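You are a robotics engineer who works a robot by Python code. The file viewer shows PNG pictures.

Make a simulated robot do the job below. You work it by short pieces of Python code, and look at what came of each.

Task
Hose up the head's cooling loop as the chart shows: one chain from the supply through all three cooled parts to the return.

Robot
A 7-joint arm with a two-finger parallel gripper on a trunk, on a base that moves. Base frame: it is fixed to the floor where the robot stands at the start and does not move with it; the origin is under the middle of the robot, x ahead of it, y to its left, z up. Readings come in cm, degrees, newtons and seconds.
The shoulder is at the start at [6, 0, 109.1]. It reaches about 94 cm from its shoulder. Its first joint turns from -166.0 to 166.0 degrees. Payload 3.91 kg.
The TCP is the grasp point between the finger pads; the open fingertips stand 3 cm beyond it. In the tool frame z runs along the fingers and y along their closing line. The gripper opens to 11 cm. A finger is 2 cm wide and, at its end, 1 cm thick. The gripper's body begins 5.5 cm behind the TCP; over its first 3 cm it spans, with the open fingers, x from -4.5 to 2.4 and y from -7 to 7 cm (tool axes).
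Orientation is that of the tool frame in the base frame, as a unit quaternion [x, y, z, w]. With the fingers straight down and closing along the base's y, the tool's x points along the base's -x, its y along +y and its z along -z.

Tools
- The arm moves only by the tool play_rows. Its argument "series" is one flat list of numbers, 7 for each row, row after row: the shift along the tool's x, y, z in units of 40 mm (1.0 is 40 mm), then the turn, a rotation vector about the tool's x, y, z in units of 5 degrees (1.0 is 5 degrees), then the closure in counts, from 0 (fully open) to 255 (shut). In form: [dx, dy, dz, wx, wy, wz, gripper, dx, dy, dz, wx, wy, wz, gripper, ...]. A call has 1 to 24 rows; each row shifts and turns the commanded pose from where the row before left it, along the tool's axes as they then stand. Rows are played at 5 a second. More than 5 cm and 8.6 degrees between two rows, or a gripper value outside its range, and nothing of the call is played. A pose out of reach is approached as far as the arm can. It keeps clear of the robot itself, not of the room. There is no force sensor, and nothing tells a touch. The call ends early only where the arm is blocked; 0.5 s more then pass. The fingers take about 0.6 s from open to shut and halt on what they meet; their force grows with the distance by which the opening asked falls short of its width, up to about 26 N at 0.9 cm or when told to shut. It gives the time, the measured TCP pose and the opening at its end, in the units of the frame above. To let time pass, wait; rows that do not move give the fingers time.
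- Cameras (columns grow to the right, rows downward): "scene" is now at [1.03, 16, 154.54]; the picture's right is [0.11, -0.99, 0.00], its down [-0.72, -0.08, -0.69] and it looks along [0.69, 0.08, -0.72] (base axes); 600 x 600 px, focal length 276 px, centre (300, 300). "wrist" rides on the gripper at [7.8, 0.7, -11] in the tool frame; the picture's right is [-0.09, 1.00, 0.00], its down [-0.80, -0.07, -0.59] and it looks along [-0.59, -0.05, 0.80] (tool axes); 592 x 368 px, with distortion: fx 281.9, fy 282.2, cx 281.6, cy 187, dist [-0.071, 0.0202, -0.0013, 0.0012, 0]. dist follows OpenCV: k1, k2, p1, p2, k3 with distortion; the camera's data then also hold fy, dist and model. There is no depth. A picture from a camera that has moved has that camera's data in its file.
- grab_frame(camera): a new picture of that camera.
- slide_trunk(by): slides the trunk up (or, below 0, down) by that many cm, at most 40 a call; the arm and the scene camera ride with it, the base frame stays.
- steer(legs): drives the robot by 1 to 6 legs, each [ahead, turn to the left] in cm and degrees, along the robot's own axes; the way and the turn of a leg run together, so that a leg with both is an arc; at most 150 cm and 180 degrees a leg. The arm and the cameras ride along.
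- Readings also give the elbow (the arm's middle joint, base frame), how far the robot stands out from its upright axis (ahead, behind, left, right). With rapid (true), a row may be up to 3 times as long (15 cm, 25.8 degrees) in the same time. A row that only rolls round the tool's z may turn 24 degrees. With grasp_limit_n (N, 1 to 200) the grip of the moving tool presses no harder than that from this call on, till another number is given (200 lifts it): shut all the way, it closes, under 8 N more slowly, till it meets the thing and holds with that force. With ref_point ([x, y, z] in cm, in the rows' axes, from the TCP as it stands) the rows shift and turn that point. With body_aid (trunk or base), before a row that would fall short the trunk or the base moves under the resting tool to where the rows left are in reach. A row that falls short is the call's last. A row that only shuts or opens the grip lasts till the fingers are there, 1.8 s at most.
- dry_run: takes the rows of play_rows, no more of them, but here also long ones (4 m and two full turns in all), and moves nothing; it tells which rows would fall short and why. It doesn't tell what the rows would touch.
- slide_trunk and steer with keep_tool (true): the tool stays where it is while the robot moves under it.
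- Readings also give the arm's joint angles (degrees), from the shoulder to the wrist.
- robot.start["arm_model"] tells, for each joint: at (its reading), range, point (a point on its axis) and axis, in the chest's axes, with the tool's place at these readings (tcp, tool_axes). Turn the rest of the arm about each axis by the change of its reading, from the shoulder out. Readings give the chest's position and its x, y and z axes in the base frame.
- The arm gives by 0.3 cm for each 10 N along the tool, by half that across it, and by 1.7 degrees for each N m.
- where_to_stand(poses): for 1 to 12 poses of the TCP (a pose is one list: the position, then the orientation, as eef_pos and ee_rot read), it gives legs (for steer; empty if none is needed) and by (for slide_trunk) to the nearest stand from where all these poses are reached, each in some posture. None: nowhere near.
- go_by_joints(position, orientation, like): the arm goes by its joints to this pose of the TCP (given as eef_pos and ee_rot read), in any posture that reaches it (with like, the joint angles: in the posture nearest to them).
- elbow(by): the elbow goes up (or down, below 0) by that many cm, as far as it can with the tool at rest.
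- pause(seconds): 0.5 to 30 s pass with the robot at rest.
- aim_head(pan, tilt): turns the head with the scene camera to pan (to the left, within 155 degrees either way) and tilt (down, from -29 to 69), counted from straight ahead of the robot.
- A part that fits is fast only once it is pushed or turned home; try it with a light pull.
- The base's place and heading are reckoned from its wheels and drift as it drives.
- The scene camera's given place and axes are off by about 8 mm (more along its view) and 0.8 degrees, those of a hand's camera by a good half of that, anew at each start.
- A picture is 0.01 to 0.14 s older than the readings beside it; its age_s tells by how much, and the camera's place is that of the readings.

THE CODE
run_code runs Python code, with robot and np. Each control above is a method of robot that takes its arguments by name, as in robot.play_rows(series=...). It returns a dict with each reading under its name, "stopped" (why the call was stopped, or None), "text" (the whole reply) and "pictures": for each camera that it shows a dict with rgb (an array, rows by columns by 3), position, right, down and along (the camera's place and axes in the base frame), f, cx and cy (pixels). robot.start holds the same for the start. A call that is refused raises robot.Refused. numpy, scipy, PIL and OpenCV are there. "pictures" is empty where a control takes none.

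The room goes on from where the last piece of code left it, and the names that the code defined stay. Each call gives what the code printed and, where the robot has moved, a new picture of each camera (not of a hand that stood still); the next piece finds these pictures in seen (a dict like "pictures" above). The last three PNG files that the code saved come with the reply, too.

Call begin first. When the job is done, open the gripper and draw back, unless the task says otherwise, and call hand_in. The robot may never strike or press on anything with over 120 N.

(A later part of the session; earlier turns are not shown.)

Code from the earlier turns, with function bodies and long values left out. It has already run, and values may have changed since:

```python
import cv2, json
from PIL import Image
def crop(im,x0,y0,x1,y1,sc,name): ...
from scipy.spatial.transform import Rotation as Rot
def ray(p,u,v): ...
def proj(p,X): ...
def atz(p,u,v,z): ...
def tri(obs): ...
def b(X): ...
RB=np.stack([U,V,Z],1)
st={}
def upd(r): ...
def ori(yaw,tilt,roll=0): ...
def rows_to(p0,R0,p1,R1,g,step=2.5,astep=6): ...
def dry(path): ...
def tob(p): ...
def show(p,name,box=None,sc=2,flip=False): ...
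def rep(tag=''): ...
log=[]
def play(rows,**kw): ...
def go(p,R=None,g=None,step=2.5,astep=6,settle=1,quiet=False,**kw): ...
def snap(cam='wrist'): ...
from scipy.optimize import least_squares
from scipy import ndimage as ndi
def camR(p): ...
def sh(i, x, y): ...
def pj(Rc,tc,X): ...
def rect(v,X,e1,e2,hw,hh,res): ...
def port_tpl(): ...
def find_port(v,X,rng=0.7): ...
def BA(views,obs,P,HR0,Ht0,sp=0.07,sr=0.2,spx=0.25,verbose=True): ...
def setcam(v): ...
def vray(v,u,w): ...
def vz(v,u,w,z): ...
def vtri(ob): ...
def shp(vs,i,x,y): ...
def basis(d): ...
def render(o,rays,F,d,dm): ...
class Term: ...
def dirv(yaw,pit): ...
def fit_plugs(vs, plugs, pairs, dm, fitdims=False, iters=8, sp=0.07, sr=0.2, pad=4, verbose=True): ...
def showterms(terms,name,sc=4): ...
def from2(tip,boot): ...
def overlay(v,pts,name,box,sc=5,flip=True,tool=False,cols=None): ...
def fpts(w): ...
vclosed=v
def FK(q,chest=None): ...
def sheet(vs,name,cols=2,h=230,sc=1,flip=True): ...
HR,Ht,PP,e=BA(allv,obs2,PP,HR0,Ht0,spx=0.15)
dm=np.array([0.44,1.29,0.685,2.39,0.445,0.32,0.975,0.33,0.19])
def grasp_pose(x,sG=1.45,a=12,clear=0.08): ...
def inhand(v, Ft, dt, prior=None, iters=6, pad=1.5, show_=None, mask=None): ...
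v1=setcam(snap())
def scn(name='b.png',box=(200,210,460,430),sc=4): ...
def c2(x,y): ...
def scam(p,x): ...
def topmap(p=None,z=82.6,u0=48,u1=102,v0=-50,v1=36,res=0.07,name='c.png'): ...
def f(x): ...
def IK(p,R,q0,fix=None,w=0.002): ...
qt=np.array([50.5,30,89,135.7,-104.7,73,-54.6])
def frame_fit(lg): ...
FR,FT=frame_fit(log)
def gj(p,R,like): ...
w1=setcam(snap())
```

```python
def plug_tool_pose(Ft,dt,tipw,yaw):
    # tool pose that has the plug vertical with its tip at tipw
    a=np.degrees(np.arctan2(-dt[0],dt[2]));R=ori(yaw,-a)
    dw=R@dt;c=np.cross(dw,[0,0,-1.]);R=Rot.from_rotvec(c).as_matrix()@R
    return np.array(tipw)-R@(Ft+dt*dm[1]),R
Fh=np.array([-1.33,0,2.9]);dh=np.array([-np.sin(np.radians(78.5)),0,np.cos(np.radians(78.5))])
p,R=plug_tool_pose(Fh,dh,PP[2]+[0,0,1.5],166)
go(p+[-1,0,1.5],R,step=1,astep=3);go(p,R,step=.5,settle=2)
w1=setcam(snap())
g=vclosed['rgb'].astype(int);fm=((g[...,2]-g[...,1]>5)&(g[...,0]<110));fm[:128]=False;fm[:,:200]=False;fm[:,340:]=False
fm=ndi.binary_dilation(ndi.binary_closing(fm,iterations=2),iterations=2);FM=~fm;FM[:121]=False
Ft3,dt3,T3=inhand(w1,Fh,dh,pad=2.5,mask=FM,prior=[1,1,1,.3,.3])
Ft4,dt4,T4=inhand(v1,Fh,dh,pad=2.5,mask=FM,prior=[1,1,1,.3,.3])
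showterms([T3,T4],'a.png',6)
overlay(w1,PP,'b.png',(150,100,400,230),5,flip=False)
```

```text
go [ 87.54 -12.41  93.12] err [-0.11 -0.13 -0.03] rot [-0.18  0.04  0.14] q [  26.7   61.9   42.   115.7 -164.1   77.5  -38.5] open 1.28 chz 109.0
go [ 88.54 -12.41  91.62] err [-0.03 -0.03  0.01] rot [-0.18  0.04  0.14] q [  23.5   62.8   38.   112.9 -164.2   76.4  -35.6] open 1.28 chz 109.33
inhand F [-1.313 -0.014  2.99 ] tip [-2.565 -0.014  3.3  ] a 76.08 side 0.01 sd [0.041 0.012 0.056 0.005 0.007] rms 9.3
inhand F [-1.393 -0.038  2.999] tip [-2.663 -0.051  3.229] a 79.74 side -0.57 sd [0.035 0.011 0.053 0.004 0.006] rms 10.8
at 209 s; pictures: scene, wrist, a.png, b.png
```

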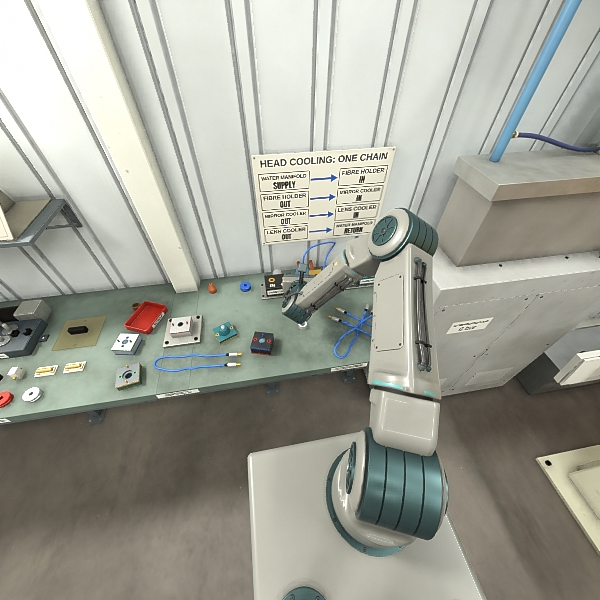

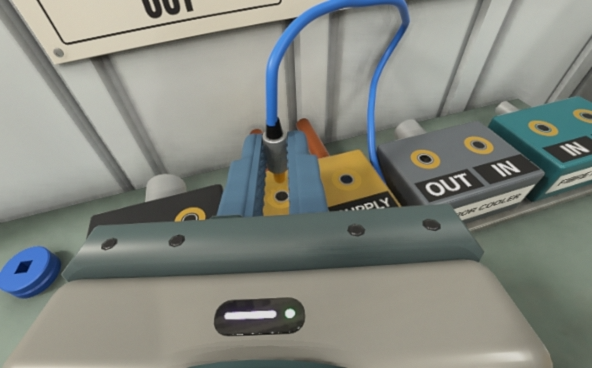

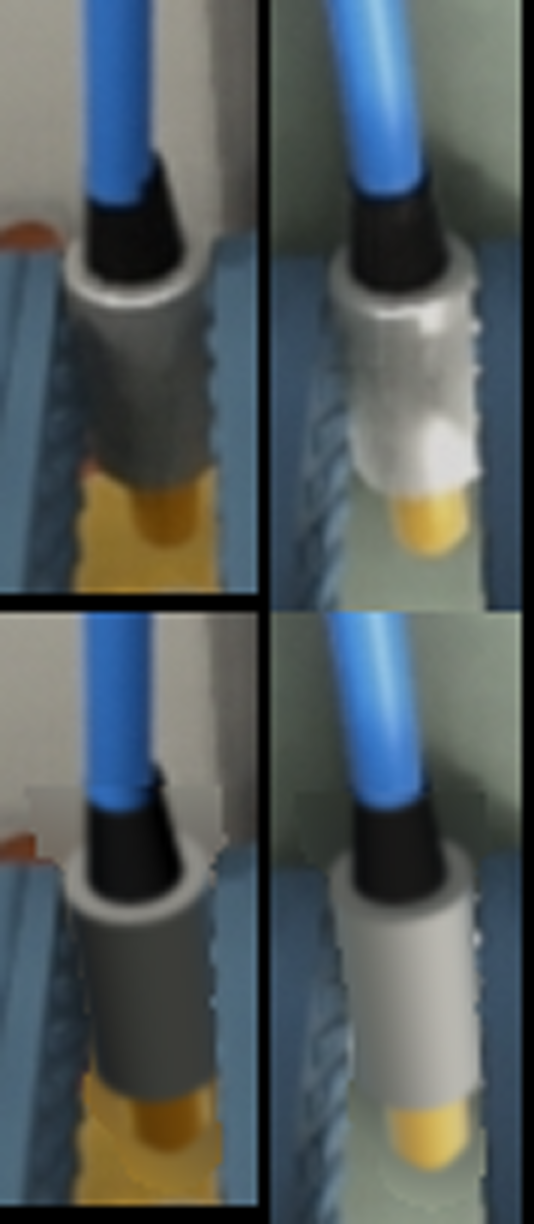

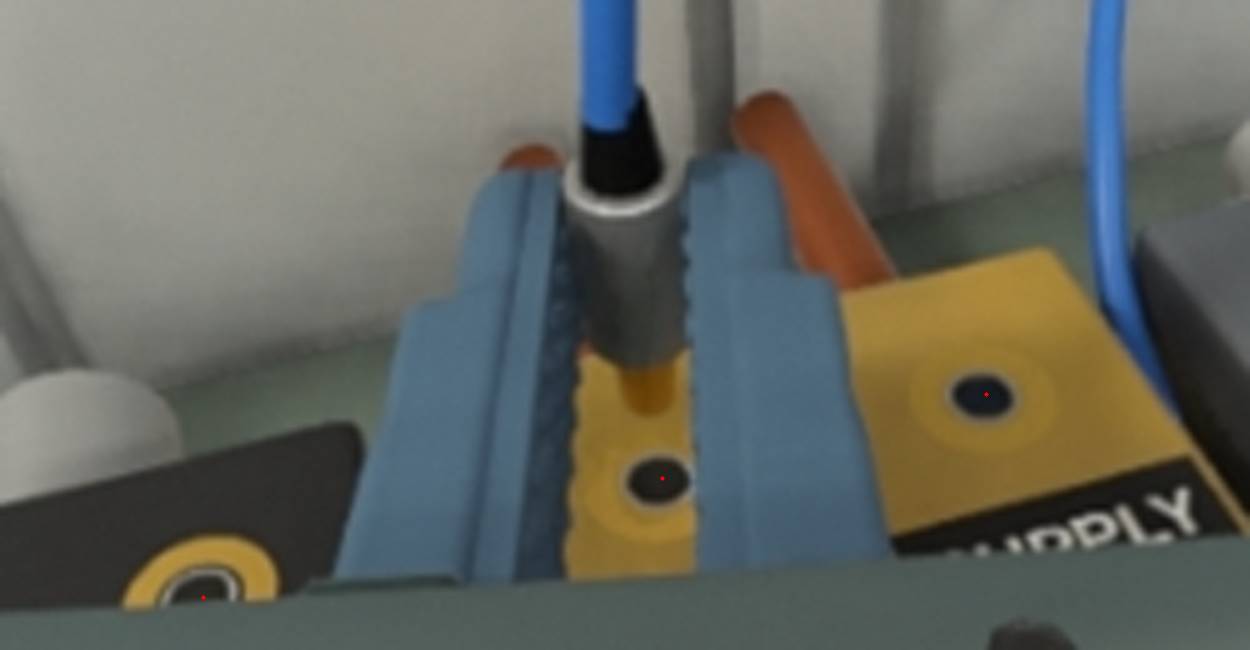

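```python
def locate(v,ks,sp=0.12,sr=0.25,minsc=0.8,verbose=True):
    setcam(v);ob=[]
    for k in ks:
        uv,sc,im=find_port(v,PP[k],0.5)
        if uv is not None and sc>minsc: ob.append((k,uv))
    def cam(x):
        Rt=Rot.from_rotvec(np.radians(x[3:])).as_matrix()@v['cR'];pt=v['cp']+x[:3];return Rt,pt
    def f(x):
        Rt,pt=cam(x);return np.r_[np.concatenate([pj(Rt@HR,pt+Rt@Ht,PP[k])[0]-uv for k,uv in ob])/0.15,x[:3]/sp,x[3:]/sr]
    s_=least_squares(f,np.zeros(6));Rt,pt=cam(s_.x);v['Rc']=Rt@HR;v['tc']=pt+Rt@Ht;v['Rt']=Rt;v['pt']=pt
    if verbose: print('loc',[k for k,_ in ob],'dev',s_.x,'res px',np.abs(s_.fun[:2*len(ob)]).max()*.15)
    return Rt,pt
Fh=np.array([-1.33,-0.01,2.96]);a_=77.5;dh=np.array([-np.sin(np.radians(a_)),0,np.cos(np.radians(a_))])
tipt=Fh+dh*dm[1];print(tipt)
Rt,pt=locate(w1,[2,3,4,5,6]);print('tip-port',pt+Rt@tipt-PP[2],'axis',Rt@dh)
p,R=plug_tool_pose(Fh,dh,PP[2]+[0,0,0.35],164)
off=(pt+Rt@tipt)-(w1['cp']+w1['cR']@tipt);print('off',off)
go(p-off,R,step=.4,astep=1,settle=2)
w2=setcam(snap());Rt,pt=locate(w2,[3,4,5,6]);print('tip-port',pt+Rt@tipt-PP[2],'axis',Rt@dh)
def zoom(v,k,name,sc=12):
    pts=[PP[k],v['pt']+v['Rt']@tipt]
    overlay(v,pts,name,(240,115,320,215),sc,flip=False,cols=[(255,0,0),(0,255,0)])
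zoom(w2,2,'a.png',10)
```

```text
[-2.589 -0.01   3.239]
loc [2, 3, 4, 5, 6] dev [ 0.01  -0.043  0.008 -0.215 -0.004 -0.154] res px 0.1415523325760546
tip-port [ 0.09  -0.072  1.499] axis [ 0.017 -0.008 -1.   ]
off [ 0.009 -0.062  0.01 ]
go [ 88.53 -12.26  90.52] err [ 0.    0.01 -0.08] rot [-0.32 -0.38  0.03] q [  22.2   64.3   37.7  111.8 -162.3   77.8  -35.7] open 1.28 chz 109.33
loc [3, 4, 5, 6] dev [-0.026  0.033  0.039 -0.219  0.001  0.012] res px 0.15712247226238676
tip-port [-0.035  0.083  0.381] axis [-0.    -0.004 -1.   ]
at 210 s; pictures: scene, wrist, a.png
```

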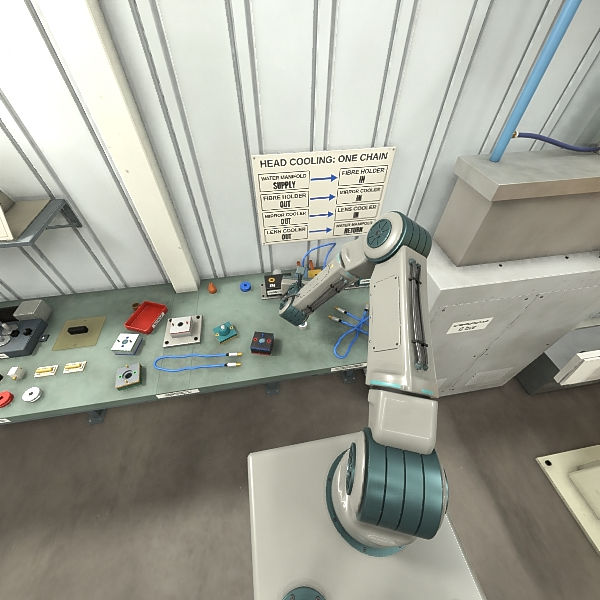

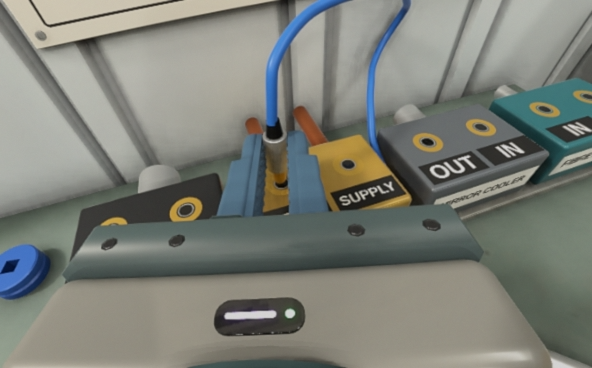

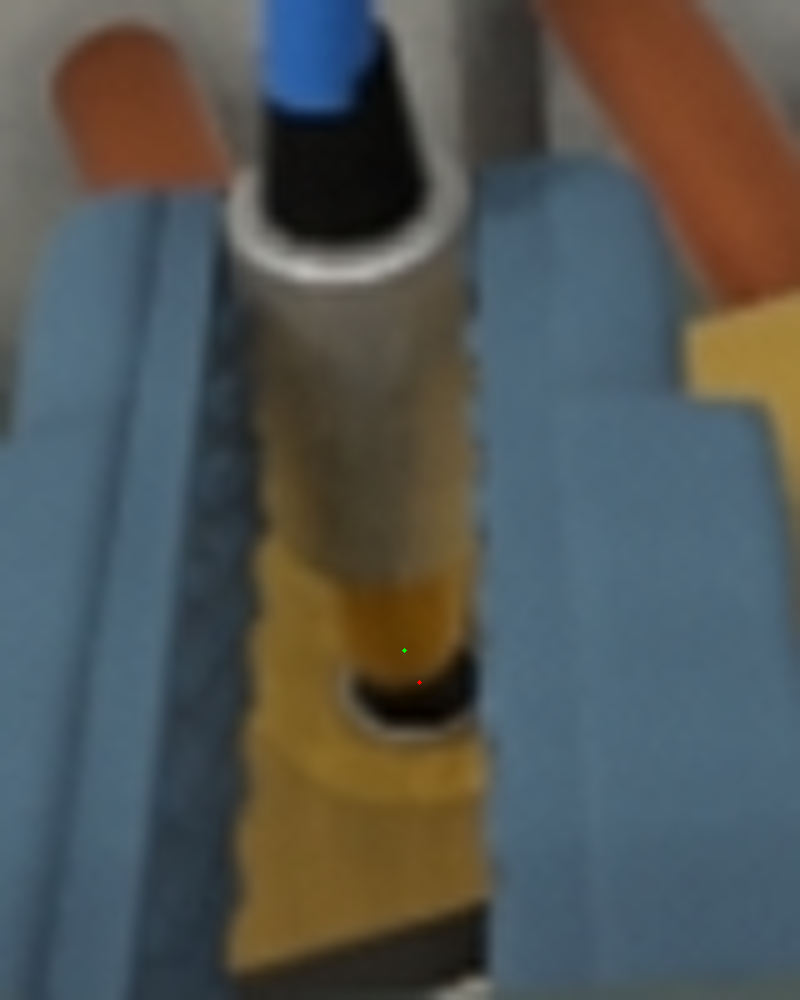

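```python
def step_ins(d,k,ks):
    go(st['cp']+np.array(d),step=.25,settle=2,quiet=True)
    w=setcam(snap());Rt,pt=locate(w,ks);print('  tip-port',pt+Rt@tipt-PP[k],'cmd',w['cp']+w['cR']@tipt-PP[k],'open',st['open']);return w
def strip(ws,name,box=(245,115,315,215),sc=5):
    Image.fromarray(np.hstack([cv2.resize(w['rgb'][box[1]:box[3],box[0]:box[2]],None,fx=sc,fy=sc,interpolation=cv2.INTER_CUBIC) for w in ws])).save(name)
ws=[step_ins(d,2,[3,4,5,6]) for d in ([0.02,-0.06,-0.3],[0,0,-0.35],[0,0,-0.35])]
strip(ws,'a.png',sc=6)
```

```text
loc [3, 4, 5, 6] dev [-0.019  0.09   0.039 -0.272 -0.001 -0.01 ] res px 0.06783894214063935
  tip-port [-0.008  0.077  0.083] cmd [0.011 0.002 0.04 ] open 1.28
loc [3, 4, 5] dev [ 0.006 -0.021  0.125 -0.276 -0.024  0.027] res px 0.046290458991023804
  tip-port [ 0.019 -0.033 -0.181] cmd [ 0.011  0.002 -0.31 ] open 1.28
loc [3, 4] dev [-0.012 -0.015  0.266 -0.217 -0.047 -0.196] res px 0.07138656473114224
  tip-port [-0.001 -0.034 -0.389] cmd [ 0.011  0.002 -0.66 ] open 1.28
at 213 s; pictures: scene, wrist, a.png
```

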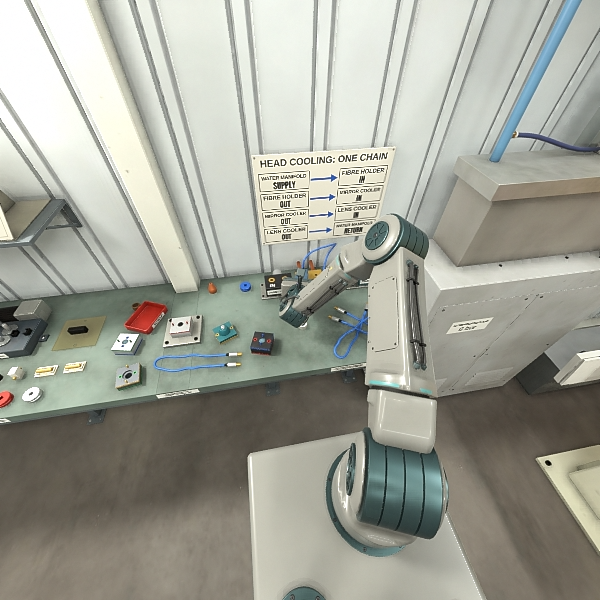

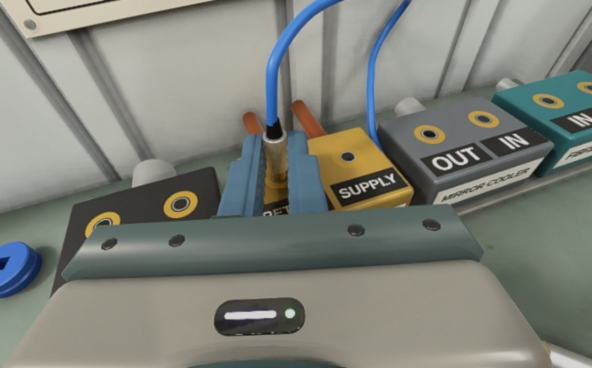

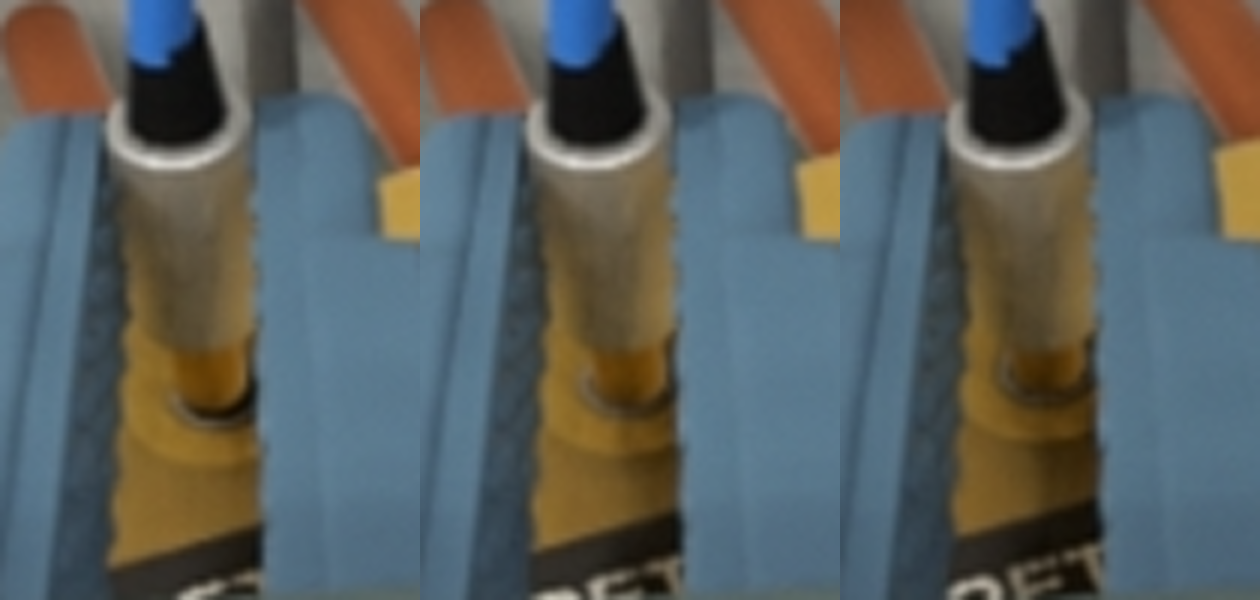

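```python
def locate(v,ks,sp=0.25,sr=0.25,minsc=0.7,verbose=True):
    setcam(v);ob=[]
    for k in ks:
        pp=pj(v['Rc'],v['tc'],PP[k])[0]
        if not(12<pp[0]<580 and 12<pp[1]<356): continue
        uv,sc,im=find_port(v,PP[k],0.7)
        if uv is not None and sc>minsc: ob.append((k,uv))
    def cam(x):
        Rt=Rot.from_rotvec(np.radians(x[3:])).as_matrix()@v['cR'];pt=v['cp']+x[:3];return Rt,pt
    def f(x):
        Rt,pt=cam(x);return np.r_[np.concatenate([pj(Rt@HR,pt+Rt@Ht,PP[k])[0]-uv for k,uv in ob])/0.15,x[:3]/sp,x[3:]/sr]
    s_=least_squares(f,np.zeros(6),loss='soft_l1',f_scale=2);Rt,pt=cam(s_.x);v['Rc']=Rt@HR;v['tc']=pt+Rt@Ht;v['Rt']=Rt;v['pt']=pt
    if verbose: print('loc',[k for k,_ in ob],'dev',s_.x,'res px %.2f'%(np.abs(s_.fun[:2*len(ob)]).max()*.15))
    return Rt,pt
for w in ws:
    Rt,pt=locate(w,[1,3,4,5,6]);print(pt+Rt@tipt-PP[2])
ws2=[step_ins(d,2,[1,3,4,5,6]) for d in ([0,0,-0.25],[0,0,-0.25])]
strip([ws[-1]]+ws2,'a.png',sc=6)
```

```text
loc [1, 3, 4, 5, 6] dev [-0.013  0.084  0.014 -0.335  0.002 -0.005] res px 0.14
[-0.002  0.067  0.057]
loc [1, 3, 4, 5, 6] dev [ 0.009 -0.02   0.1   -0.376 -0.003  0.031] res px 0.13
[ 0.021 -0.038 -0.205]
loc [1, 3, 4, 5] dev [ 0.007 -0.012  0.251 -0.301 -0.009 -0.292] res px 0.07
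[ 0.015 -0.039 -0.405]
loc [1, 3, 4, 5] dev [ 0.013 -0.008  0.272 -0.279 -0.01  -0.335] res px 0.08
  tip-port [ 0.02  -0.036 -0.634] cmd [ 0.011  0.002 -0.91 ] open 1.28
loc [1, 3, 4] dev [-0.008 -0.015  0.422 -0.251 -0.013 -0.218] res px 0.08
  tip-port [ 0.001 -0.036 -0.734] cmd [ 0.011  0.002 -1.16 ] open 1.28
at 214 s; pictures: scene, wrist, a.png
```

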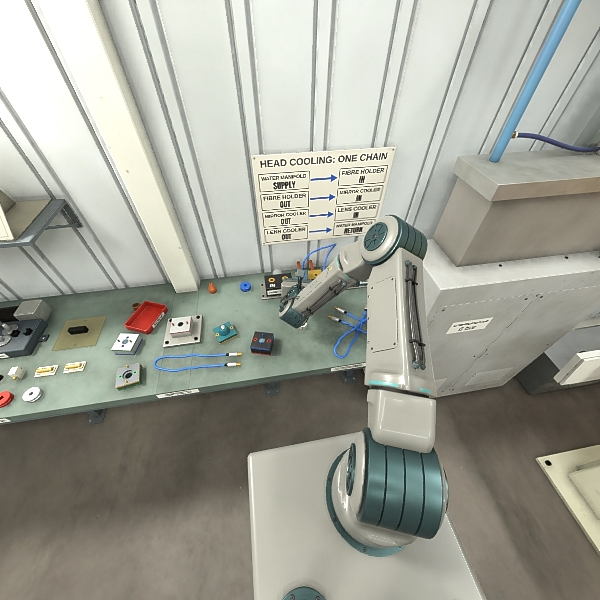

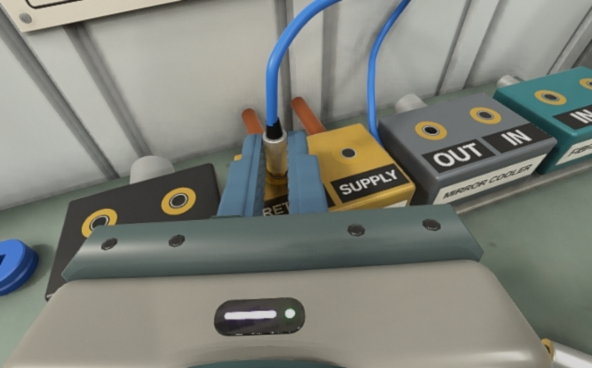

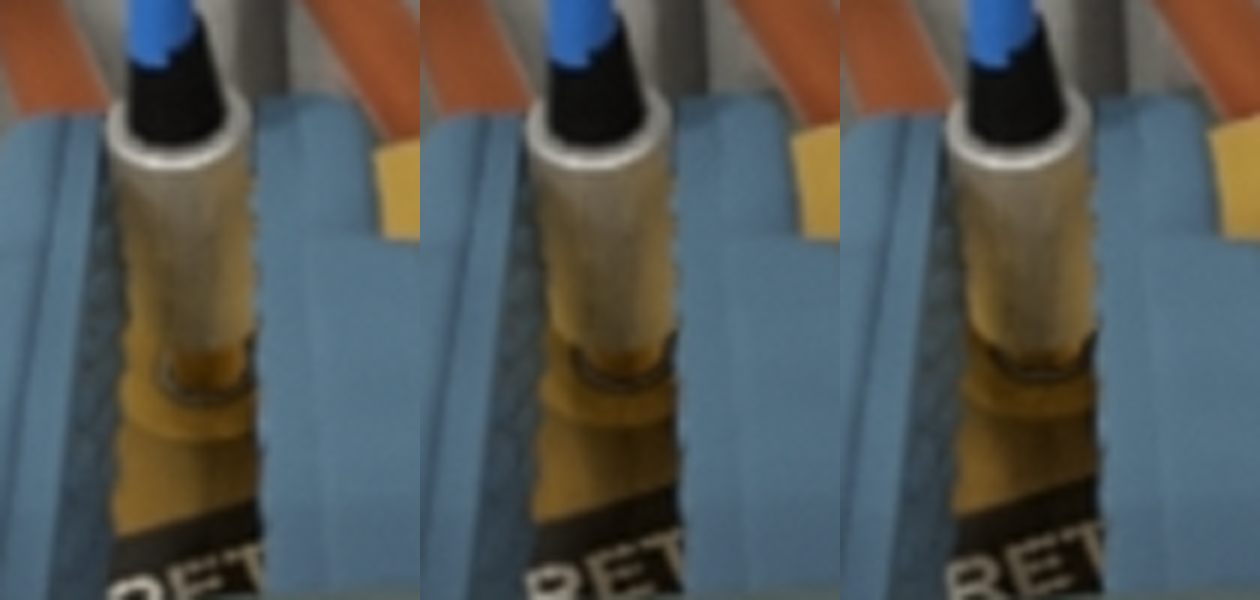

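```python
ws3=[step_ins(d,2,[1,3,4,5,6]) for d in ([0,0,-0.25],[0,0,-0.25])]
strip([ws2[-1]]+ws3,'a.png',sc=6)
```

```text
loc [1, 3] dev [-0.011 -0.037  0.588 -0.059 -0.016  0.046] res px 0.01
  tip-port [ 0.002 -0.036 -0.821] cmd [ 0.011  0.002 -1.41 ] open 1.28
loc [1] dev [ 0.327  0.078  0.36   0.031 -0.02  -0.024] res px 0.01
  tip-port [ 0.339  0.081 -1.3  ] cmd [ 0.011  0.002 -1.66 ] open 1.28
at 215 s; pictures: scene, wrist, a.png
```

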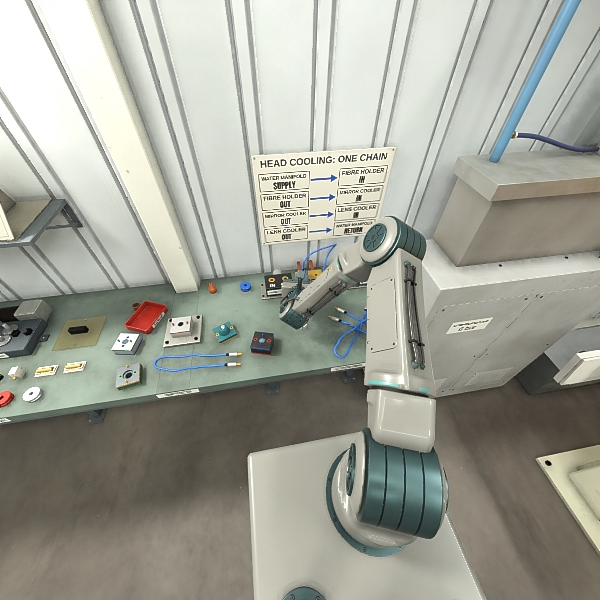

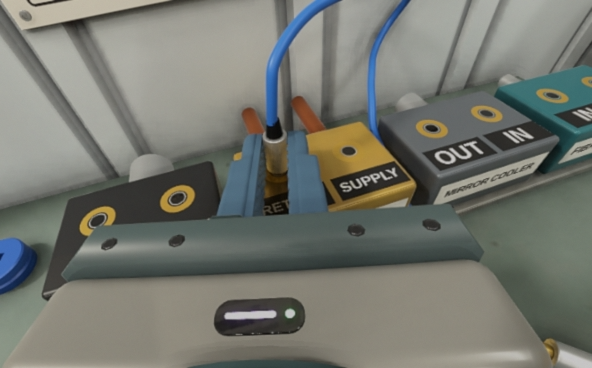

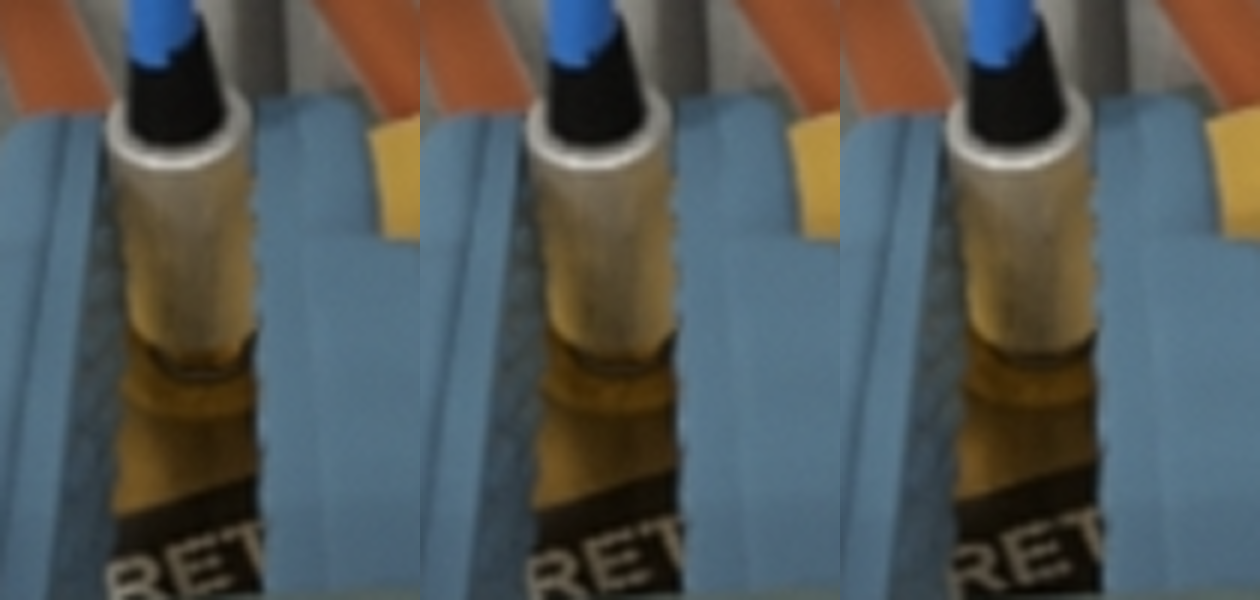

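```python
for l in log[-9:]: print(np.round(l[0],2),np.round(l[2]-l[0],2),np.round(np.degrees(Rot.from_matrix(l[3]@l[1].T).as_rotvec()),2))
def locate(v,ks,sp=0.4,sr=0.25,minsc=0.7,verbose=True):
    x0=np.r_[(v['tp']-v['cp'])*0.8,0,0,0];ob=[]
    def cam(x):
        Rt=Rot.from_rotvec(np.radians(x[3:])).as_matrix()@v['cR'];pt=v['cp']+x[:3];return Rt,pt
    Rt,pt=cam(x0);v['Rc']=Rt@HR;v['tc']=pt+Rt@Ht
    for k in ks:
        pp=pj(v['Rc'],v['tc'],PP[k])[0]
        if not(12<pp[0]<580 and 12<pp[1]<356): continue
        uv,sc,im=find_port(v,PP[k],0.7)
        if uv is not None and sc>minsc: ob.append((k,uv))
    def f(x):
        Rt,pt=cam(x);return np.r_[np.concatenate([pj(Rt@HR,pt+Rt@Ht,PP[k])[0]-uv for k,uv in ob])/0.15,(x-x0)[:3]/sp,x[3:]/sr]
    s_=least_squares(f,x0,loss='soft_l1',f_scale=2);Rt,pt=cam(s_.x);v['Rc']=Rt@HR;v['tc']=pt+Rt@Ht;v['Rt']=Rt;v['pt']=pt
    if verbose: print('loc',[k for k,_ in ob],'dev',s_.x,'res px %.2f'%(np.abs(s_.fun[:2*len(ob)]).max()*.15))
    return Rt,pt
for w in ws+ws2+ws3:
    Rt,pt=locate(w,[1,3,4,5,6]);print(pt+Rt@tipt-PP[2])
for w in (w2,ws[2],ws3[1]): inhand(w,Fh,dh,pad=2.5,mask=FM&(np.mgrid[0:368,0:592][0]<168),prior=[.3,.3,.3,.1,.1])
```

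```text
[ 88.54 -12.41  91.62] [-0.03 -0.03  0.01] [-0.18  0.04  0.14]
[ 88.53 -12.26  90.52] [ 0.    0.01 -0.08] [-0.32 -0.38  0.03]
[ 88.55 -12.32  90.22] [ 0.12  0.03 -0.06] [-0.3  -0.39  0.19]
[ 88.55 -12.32  89.87] [ 0.08 -0.08  0.15] [-0.3  -0.65  0.25]
[ 88.55 -12.32  89.52] [ 0.08 -0.05  0.2 ] [-0.3  -0.56 -0.06]
[ 88.55 -12.32  89.27] [ 0.05 -0.02  0.23] [-0.33 -0.38 -0.14]
[ 88.55 -12.32  89.02] [ 0.03 -0.09  0.36] [-0.39 -0.53 -0.13]
[ 88.55 -12.32  88.77] [0.09 0.04 0.57] [-0.33 -0.64 -0.07]
[ 88.55 -12.32  88.52] [ 0.02 -0.23  0.61] [-0.41 -1.13  0.01]
loc [1, 3, 4, 5, 6] dev [-0.012  0.084  0.012 -0.337  0.004 -0.007] res px 0.14
[-0.001  0.067  0.056]
loc [1, 3, 4, 5, 6] dev [ 0.009 -0.019  0.102 -0.373  0.004  0.033] res px 0.13
[ 0.02  -0.037 -0.204]
loc [1, 3, 4, 5, 6] dev [ 0.01  -0.006  0.249 -0.335  0.001 -0.318] res px 0.04
[ 0.017 -0.037 -0.407]
loc [1, 3, 4, 5, 6] dev [ 0.02  -0.001  0.266 -0.325 -0.    -0.378] res px 0.07
[ 0.026 -0.034 -0.64 ]
loc [1, 3, 4, 5, 6] dev [ 0.008  0.009  0.407 -0.414  0.    -0.386] res px 0.11
[ 0.014 -0.029 -0.748]
loc [1, 3, 4, 5, 6] dev [-0.003  0.004  0.581 -0.397  0.001 -0.254] res px 0.08
[ 0.005 -0.027 -0.824]
loc [1, 3, 4, 5, 6] dev [-0.008  0.007  0.731 -0.447 -0.002 -0.233] res px 0.07
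[ 0.    -0.026 -0.924]
inhand F [-1.103  0.015  3.218] tip [-2.301  0.026  3.696] a 68.24 side 0.51 sd [0.031 0.017 0.04  0.007 0.012] rms 8.3
inhand F [-1.213 -0.041  3.215] tip [-2.432 -0.051  3.638] a 70.84 side -0.44 sd [0.032 0.019 0.04  0.007 0.013] rms 9.2
inhand F [-1.193 -0.026  3.182] tip [-2.411 -0.029  3.606] a 70.77 side -0.15 sd [0.029 0.018 0.034 0.007 0.013] rms 9.6
at 215 s; pictures: none, as the robot has not moved
```

```python
ws4=[step_ins(d,2,[1,3,4,5,6]) for d in ([0,0,-0.2],[0,0,-0.2])]
for l in log[-2:]: print(np.round(l[0],2),np.round(l[2]-l[0],2),np.round(np.degrees(Rot.from_matrix(l[3]@l[1].T).as_rotvec()),2))
strip([ws3[-1]]+ws4,'a.png',sc=6)
```

```text
loc [1, 3, 4, 5, 6] dev [-0.009 -0.001  0.542 -0.405 -0.    -0.231] res px 0.14
  tip-port [-0.001 -0.031 -1.313] cmd [ 0.011  0.002 -1.86 ] open 1.28
loc [1, 3, 4, 5, 6] dev [-0.005  0.004  0.72  -0.467 -0.    -0.299] res px 0.12
  tip-port [ 0.002 -0.033 -1.335] cmd [ 0.011  0.002 -2.06 ] open 1.28
[ 88.55 -12.32  88.32] [0.02 0.03 0.58] [-0.35 -0.98  0.01]
[ 88.55 -12.32  88.12] [0.01 0.03 0.76] [-0.32 -1.16  0.08]
at 217 s; pictures: scene, wrist, a.png
```

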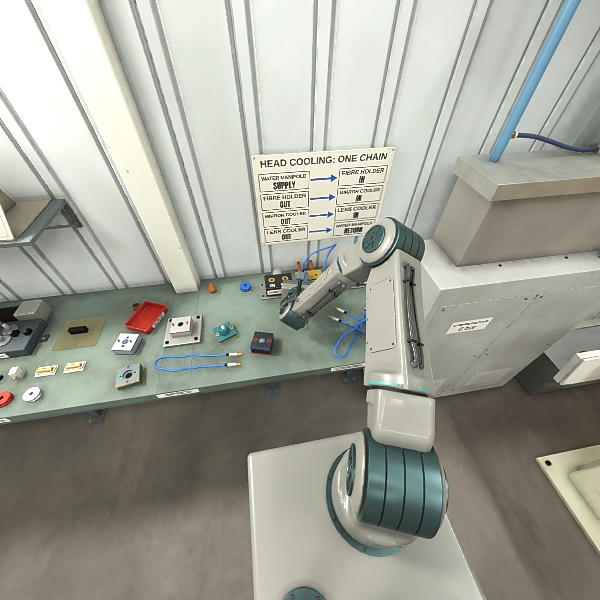

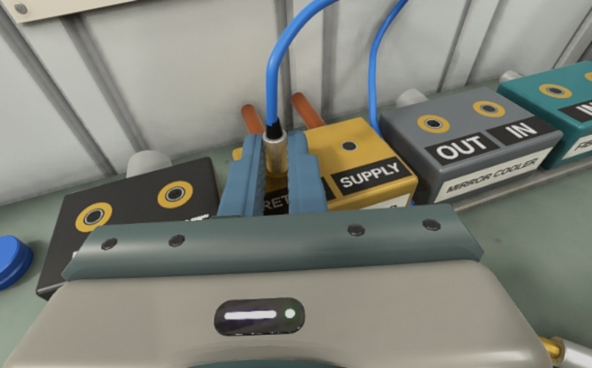

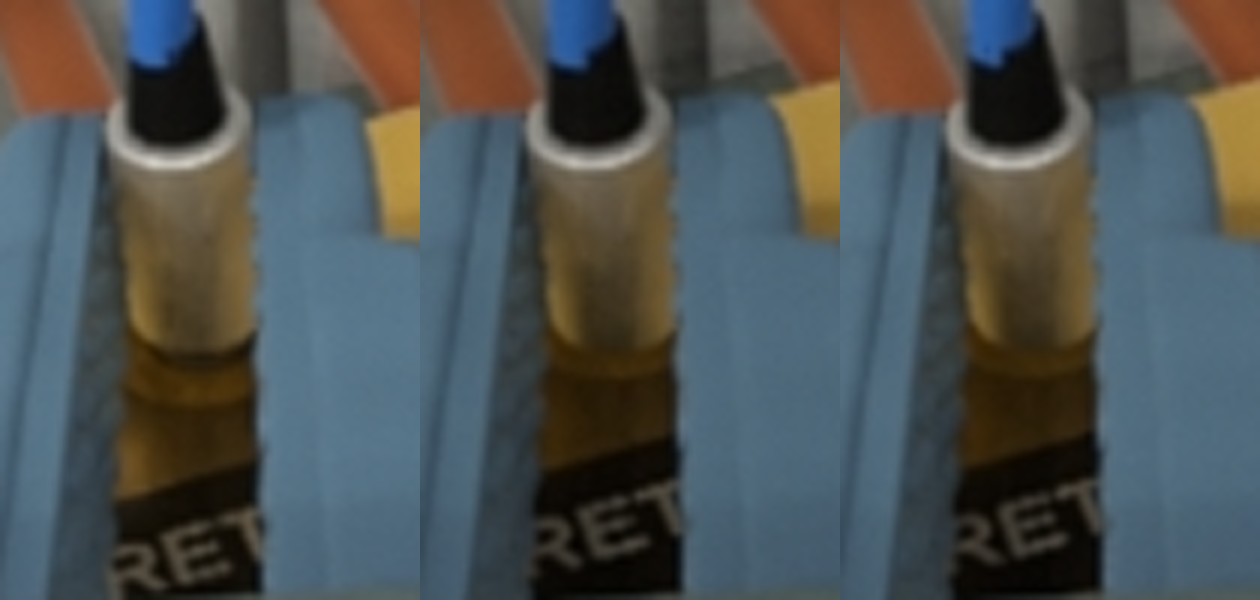

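```python
ws5=[step_ins(d,2,[1,3,4,5,6]) for d in ([0,0,0.7],[0,0,0.28],[0,0,-0.22])]
strip(ws5,'a.png',sc=6)
```

```text
loc [1, 3, 4, 5, 6] dev [ 0.001 -0.01   0.022 -0.274  0.002 -0.219] res px 0.10
  tip-port [ 0.009 -0.033 -1.335] cmd [ 0.011  0.002 -1.36 ] open 1.28
loc [1, 3, 4, 5, 6] dev [ 0.013 -0.016 -0.246 -0.11   0.003 -0.239] res px 0.10
  tip-port [ 0.021 -0.03  -1.325] cmd [ 0.011  0.002 -1.08 ] open 1.28
loc [1, 3, 4, 5, 6] dev [ 0.008 -0.015 -0.021 -0.136  0.002 -0.268] res px 0.09
  tip-port [ 0.015 -0.032 -1.32 ] cmd [ 0.011  0.002 -1.3  ] open 1.28
at 220 s; pictures: scene, wrist, a.png
```

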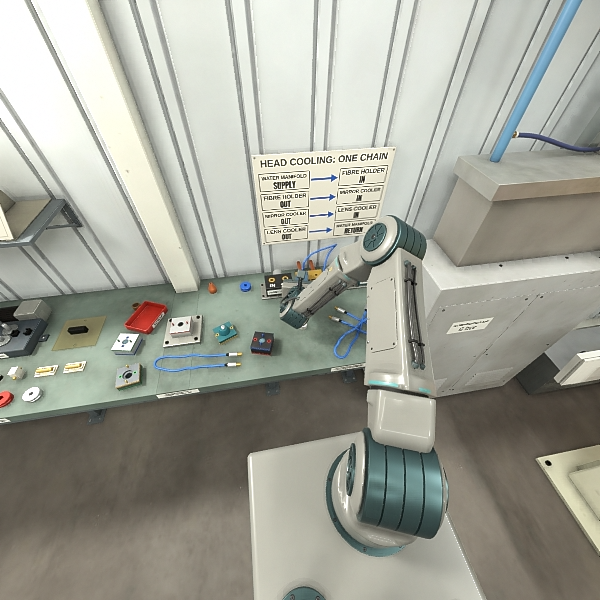

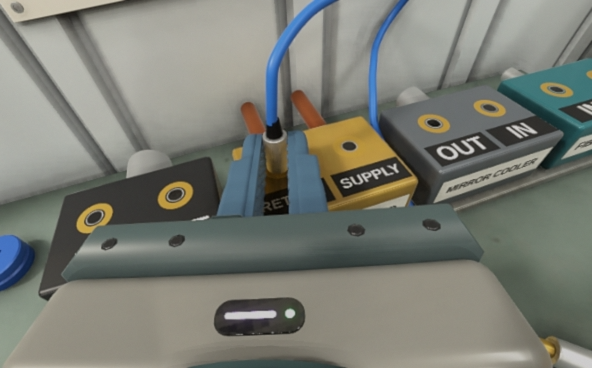

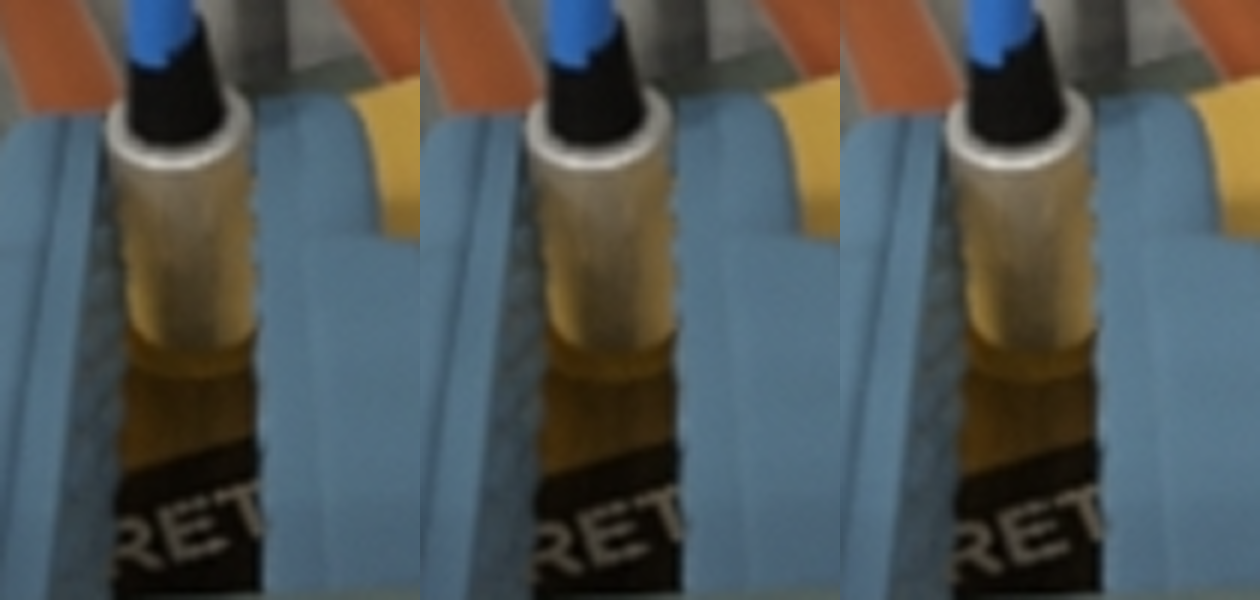

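```python
go(st['cp'],g=190,settle=3,quiet=True)
go(st['cp']-st['cR'][:,2]*5+[0,0,0.5],step=1,quiet=True)
go((78,-11,98),ori(164,-70),step=1.5)
w=setcam(snap());show(w,'a.png',None,2)
go((78,-13,101),ori(140,-30),g=100,step=1.5)
go((76,-14,101),ori(90,-5),step=1.5)
p=scn(box=(220,190,420,380),sc=5)
```

```text
go [ 78. -11.  98.] err [-0.04  0.16 -0.22] rot [-0.08 -0.33  0.14] q [  28.1   46.6   47.6  133.6 -147.5   76.8  -34.8] open 2.77 chz 108.92
go [ 78. -13. 101.] err [0.23 0.11 0.01] rot [ 0.21 -0.27  0.22] q [ 36.4  40.   60.4 112.4 -79.9  57.8 -72.4] open 6.68 chz 108.97
go [ 76. -14. 101.] err [ 0.14 -0.03  0.1 ] rot [-0.28 -0.35 -0.06] q [ 41.   45.   62.6 100.4 -49.4  66.3 -50.5] open 6.68 chz 109.16
at 229 s; pictures: scene, wrist, a.png, b.png
```

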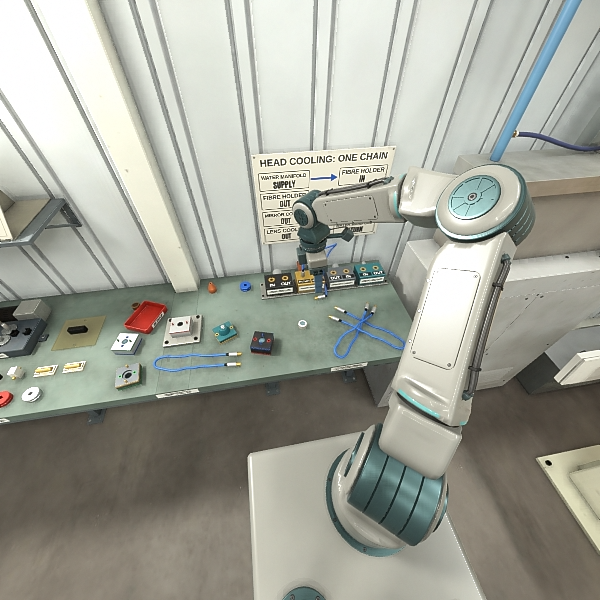

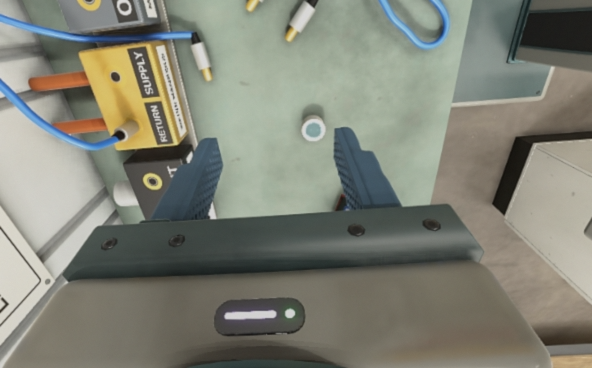

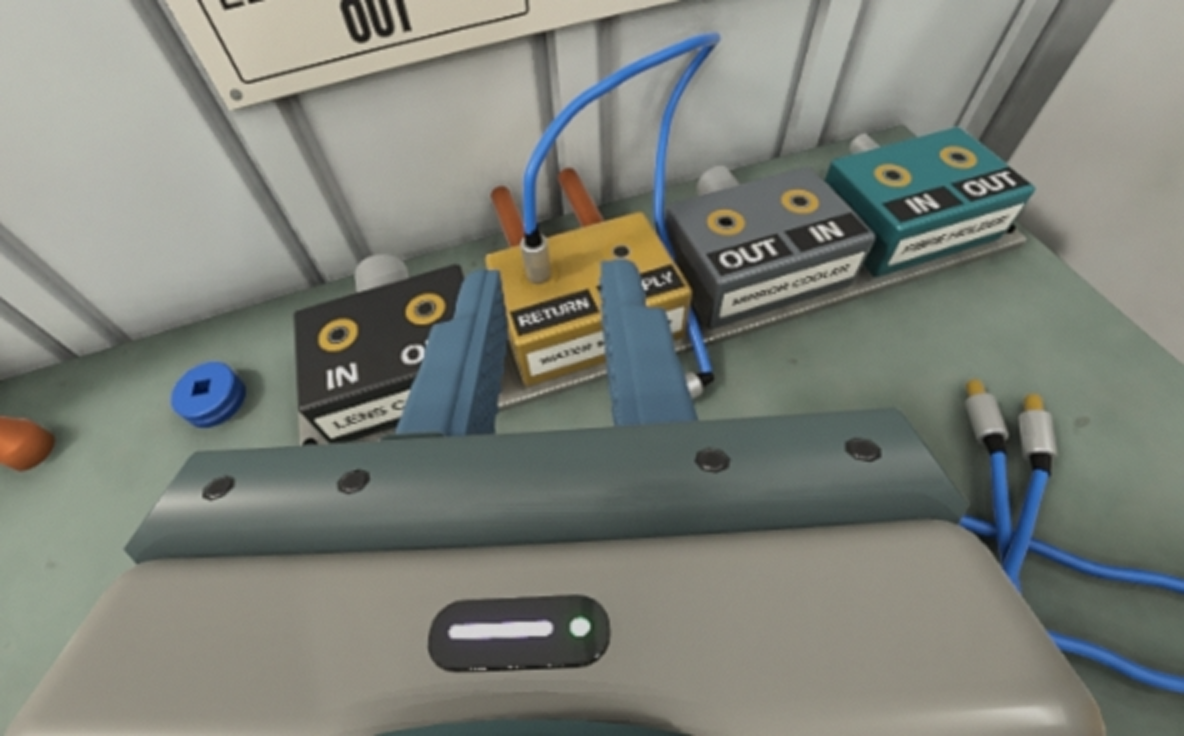

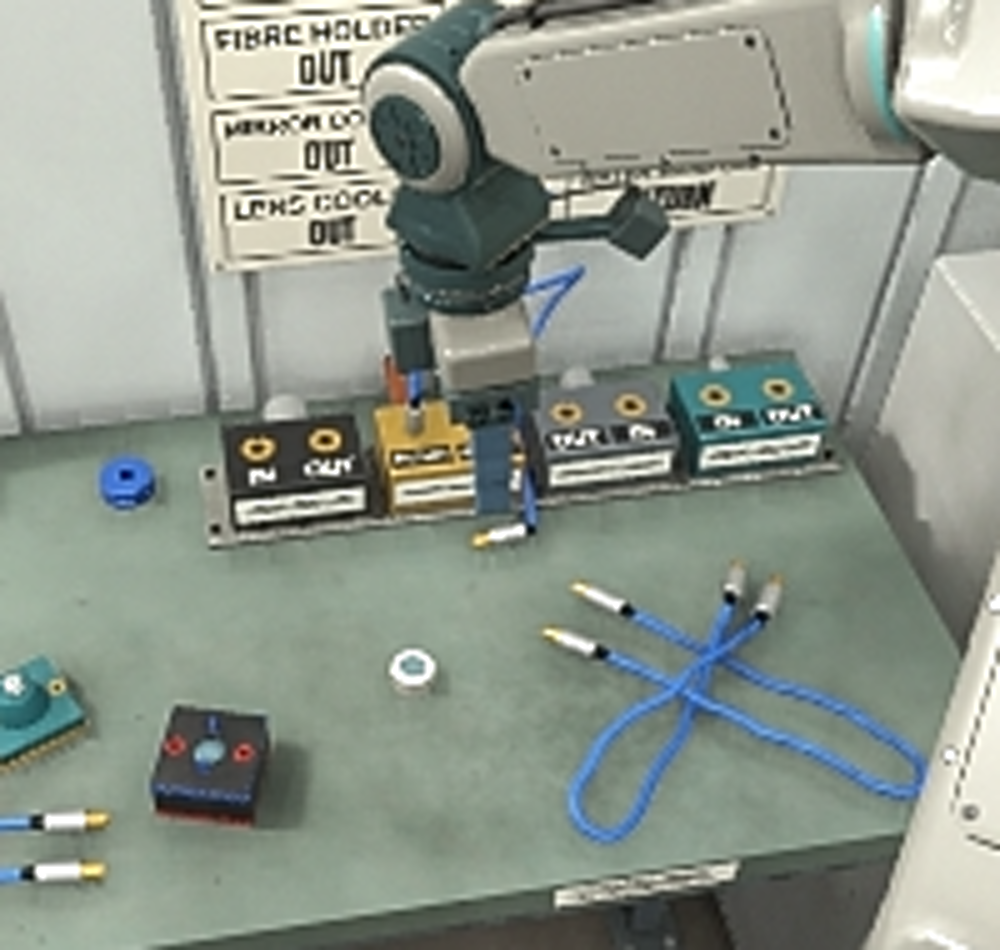

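```python
w0=setcam(snap())
tip=vz(w0,209,78,82.85);boot=vz(w0,195,34,82.85);print(tip,boot)
gv=[w0]
for p,R in [((81,-17,94),ori(135,0)),((81,-19,92),ori(100,10))]:
    go(p,R,g=195,step=1.5,settle=2);gv.append(setcam(snap()))
x4,dv,_,terms=fit_plugs(gv,[from2(tip,boot)],[(i,0) for i in range(3)],dm,iters=6,pad=3)
showterms(terms,'a.png',4);sheet(gv[1:],'b.png',flip=False)
```

```text
[ 83.215 -16.084  82.85 ] [ 83.737 -20.305  82.85 ]
go [ 81. -17.  94.] err [ 0.12  0.09 -0.03] rot [-0.06 -0.1   0.03] q [ 42.4  61.2  64.9  91.1 -59.2  67.5 -98.3] open 2.54 chz 109.15
go [ 81. -19.  92.] err [ 0.14 -0.11  0.05] rot [-0.38 -0.36  0.28] q [ 45.6  62.8  61.8  88.8 -49.3  62.6 -74.3] open 2.54 chz 109.18
plugs
 [[ 83.475 -17.209  82.976  98.292   0.106]] 
sd [0.049 0.055 0.078 0.241 0.522] 
dev [[ 0.024 -0.037  0.026 -0.066 -0.083 -0.013]
 [ 0.003 -0.01   0.004 -0.02  -0.006 -0.035]
 [-0.027  0.047 -0.029  0.016  0.04   0.04 ]] 
rms [np.float64(12.7), np.float64(15.3), np.float64(14.6)]
at 233 s; pictures: scene, wrist, a.png, b.png
```

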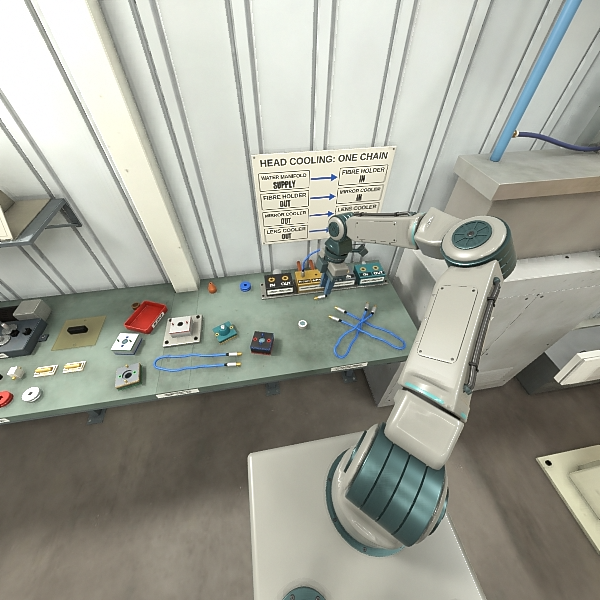

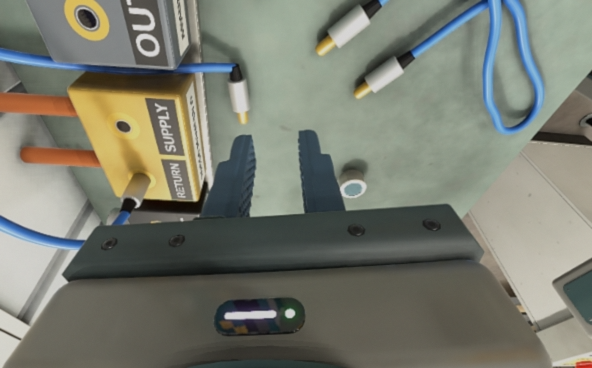

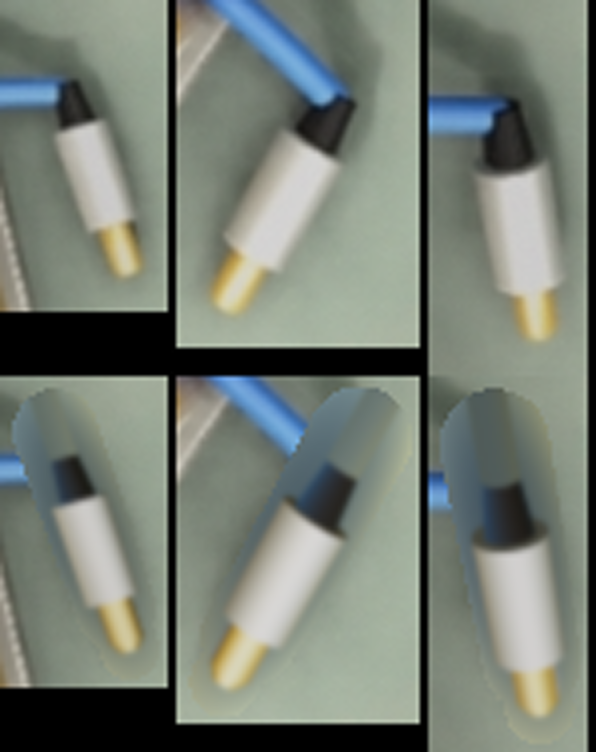

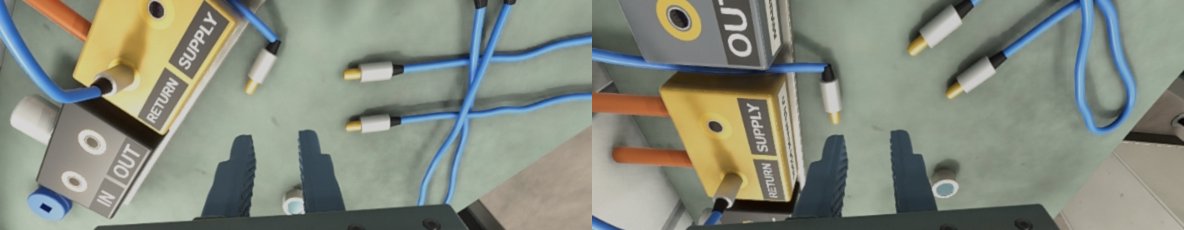

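```python
ZT=82.2
def pick(x,g=200,sG=1.45,a=12,yoff=0,above=5):
    p,R,zg=grasp_pose(x,sG=sG,a=a);p=p+R[:,1]*yoff;print('zg',zg)
    go(p+[0,0,above],R,g=g,step=1.5,quiet=True)
    go(p+[0,0,1.0],R,step=1,quiet=True);go(p,R,step=.5,settle=2)
    v0=setcam(snap())
    Ft=R.T@(np.array(x[:3])-p);dt=R.T@dirv(x[3],x[4]);print('expected',Ft,dt)
    return v0,Ft,dt
v0,Ft,dt=pick(x4[0],yoff=0.1)
NOHOSE=np.ones((368,592),bool);NOHOSE[:124]=False
Ft1,dt1,T1=inhand(v0,Ft,dt,pad=3,mask=NOHOSE)
showterms([T1],'a.png',5)
```

```text
zg 2.505542624549478
go [ 83.66 -19.18  85.42] err [ 0.16 -0.23  0.06] rot [-0.11 -0.36 -0.09] q [ 42.1  71.1  58.3  81.4 -51.1  59.9 -75.7] open 2.34 chz 109.15
expected [-1.418 -0.1    2.807] [-0.978  0.     0.208]
inhand F [-1.547 -0.2    3.138] tip [-2.814 -0.179  3.38 ] a 79.2 side 0.93 sd [0.05  0.013 0.064 0.005 0.009] rms 11.6
at 237 s; pictures: scene, wrist, a.png
```

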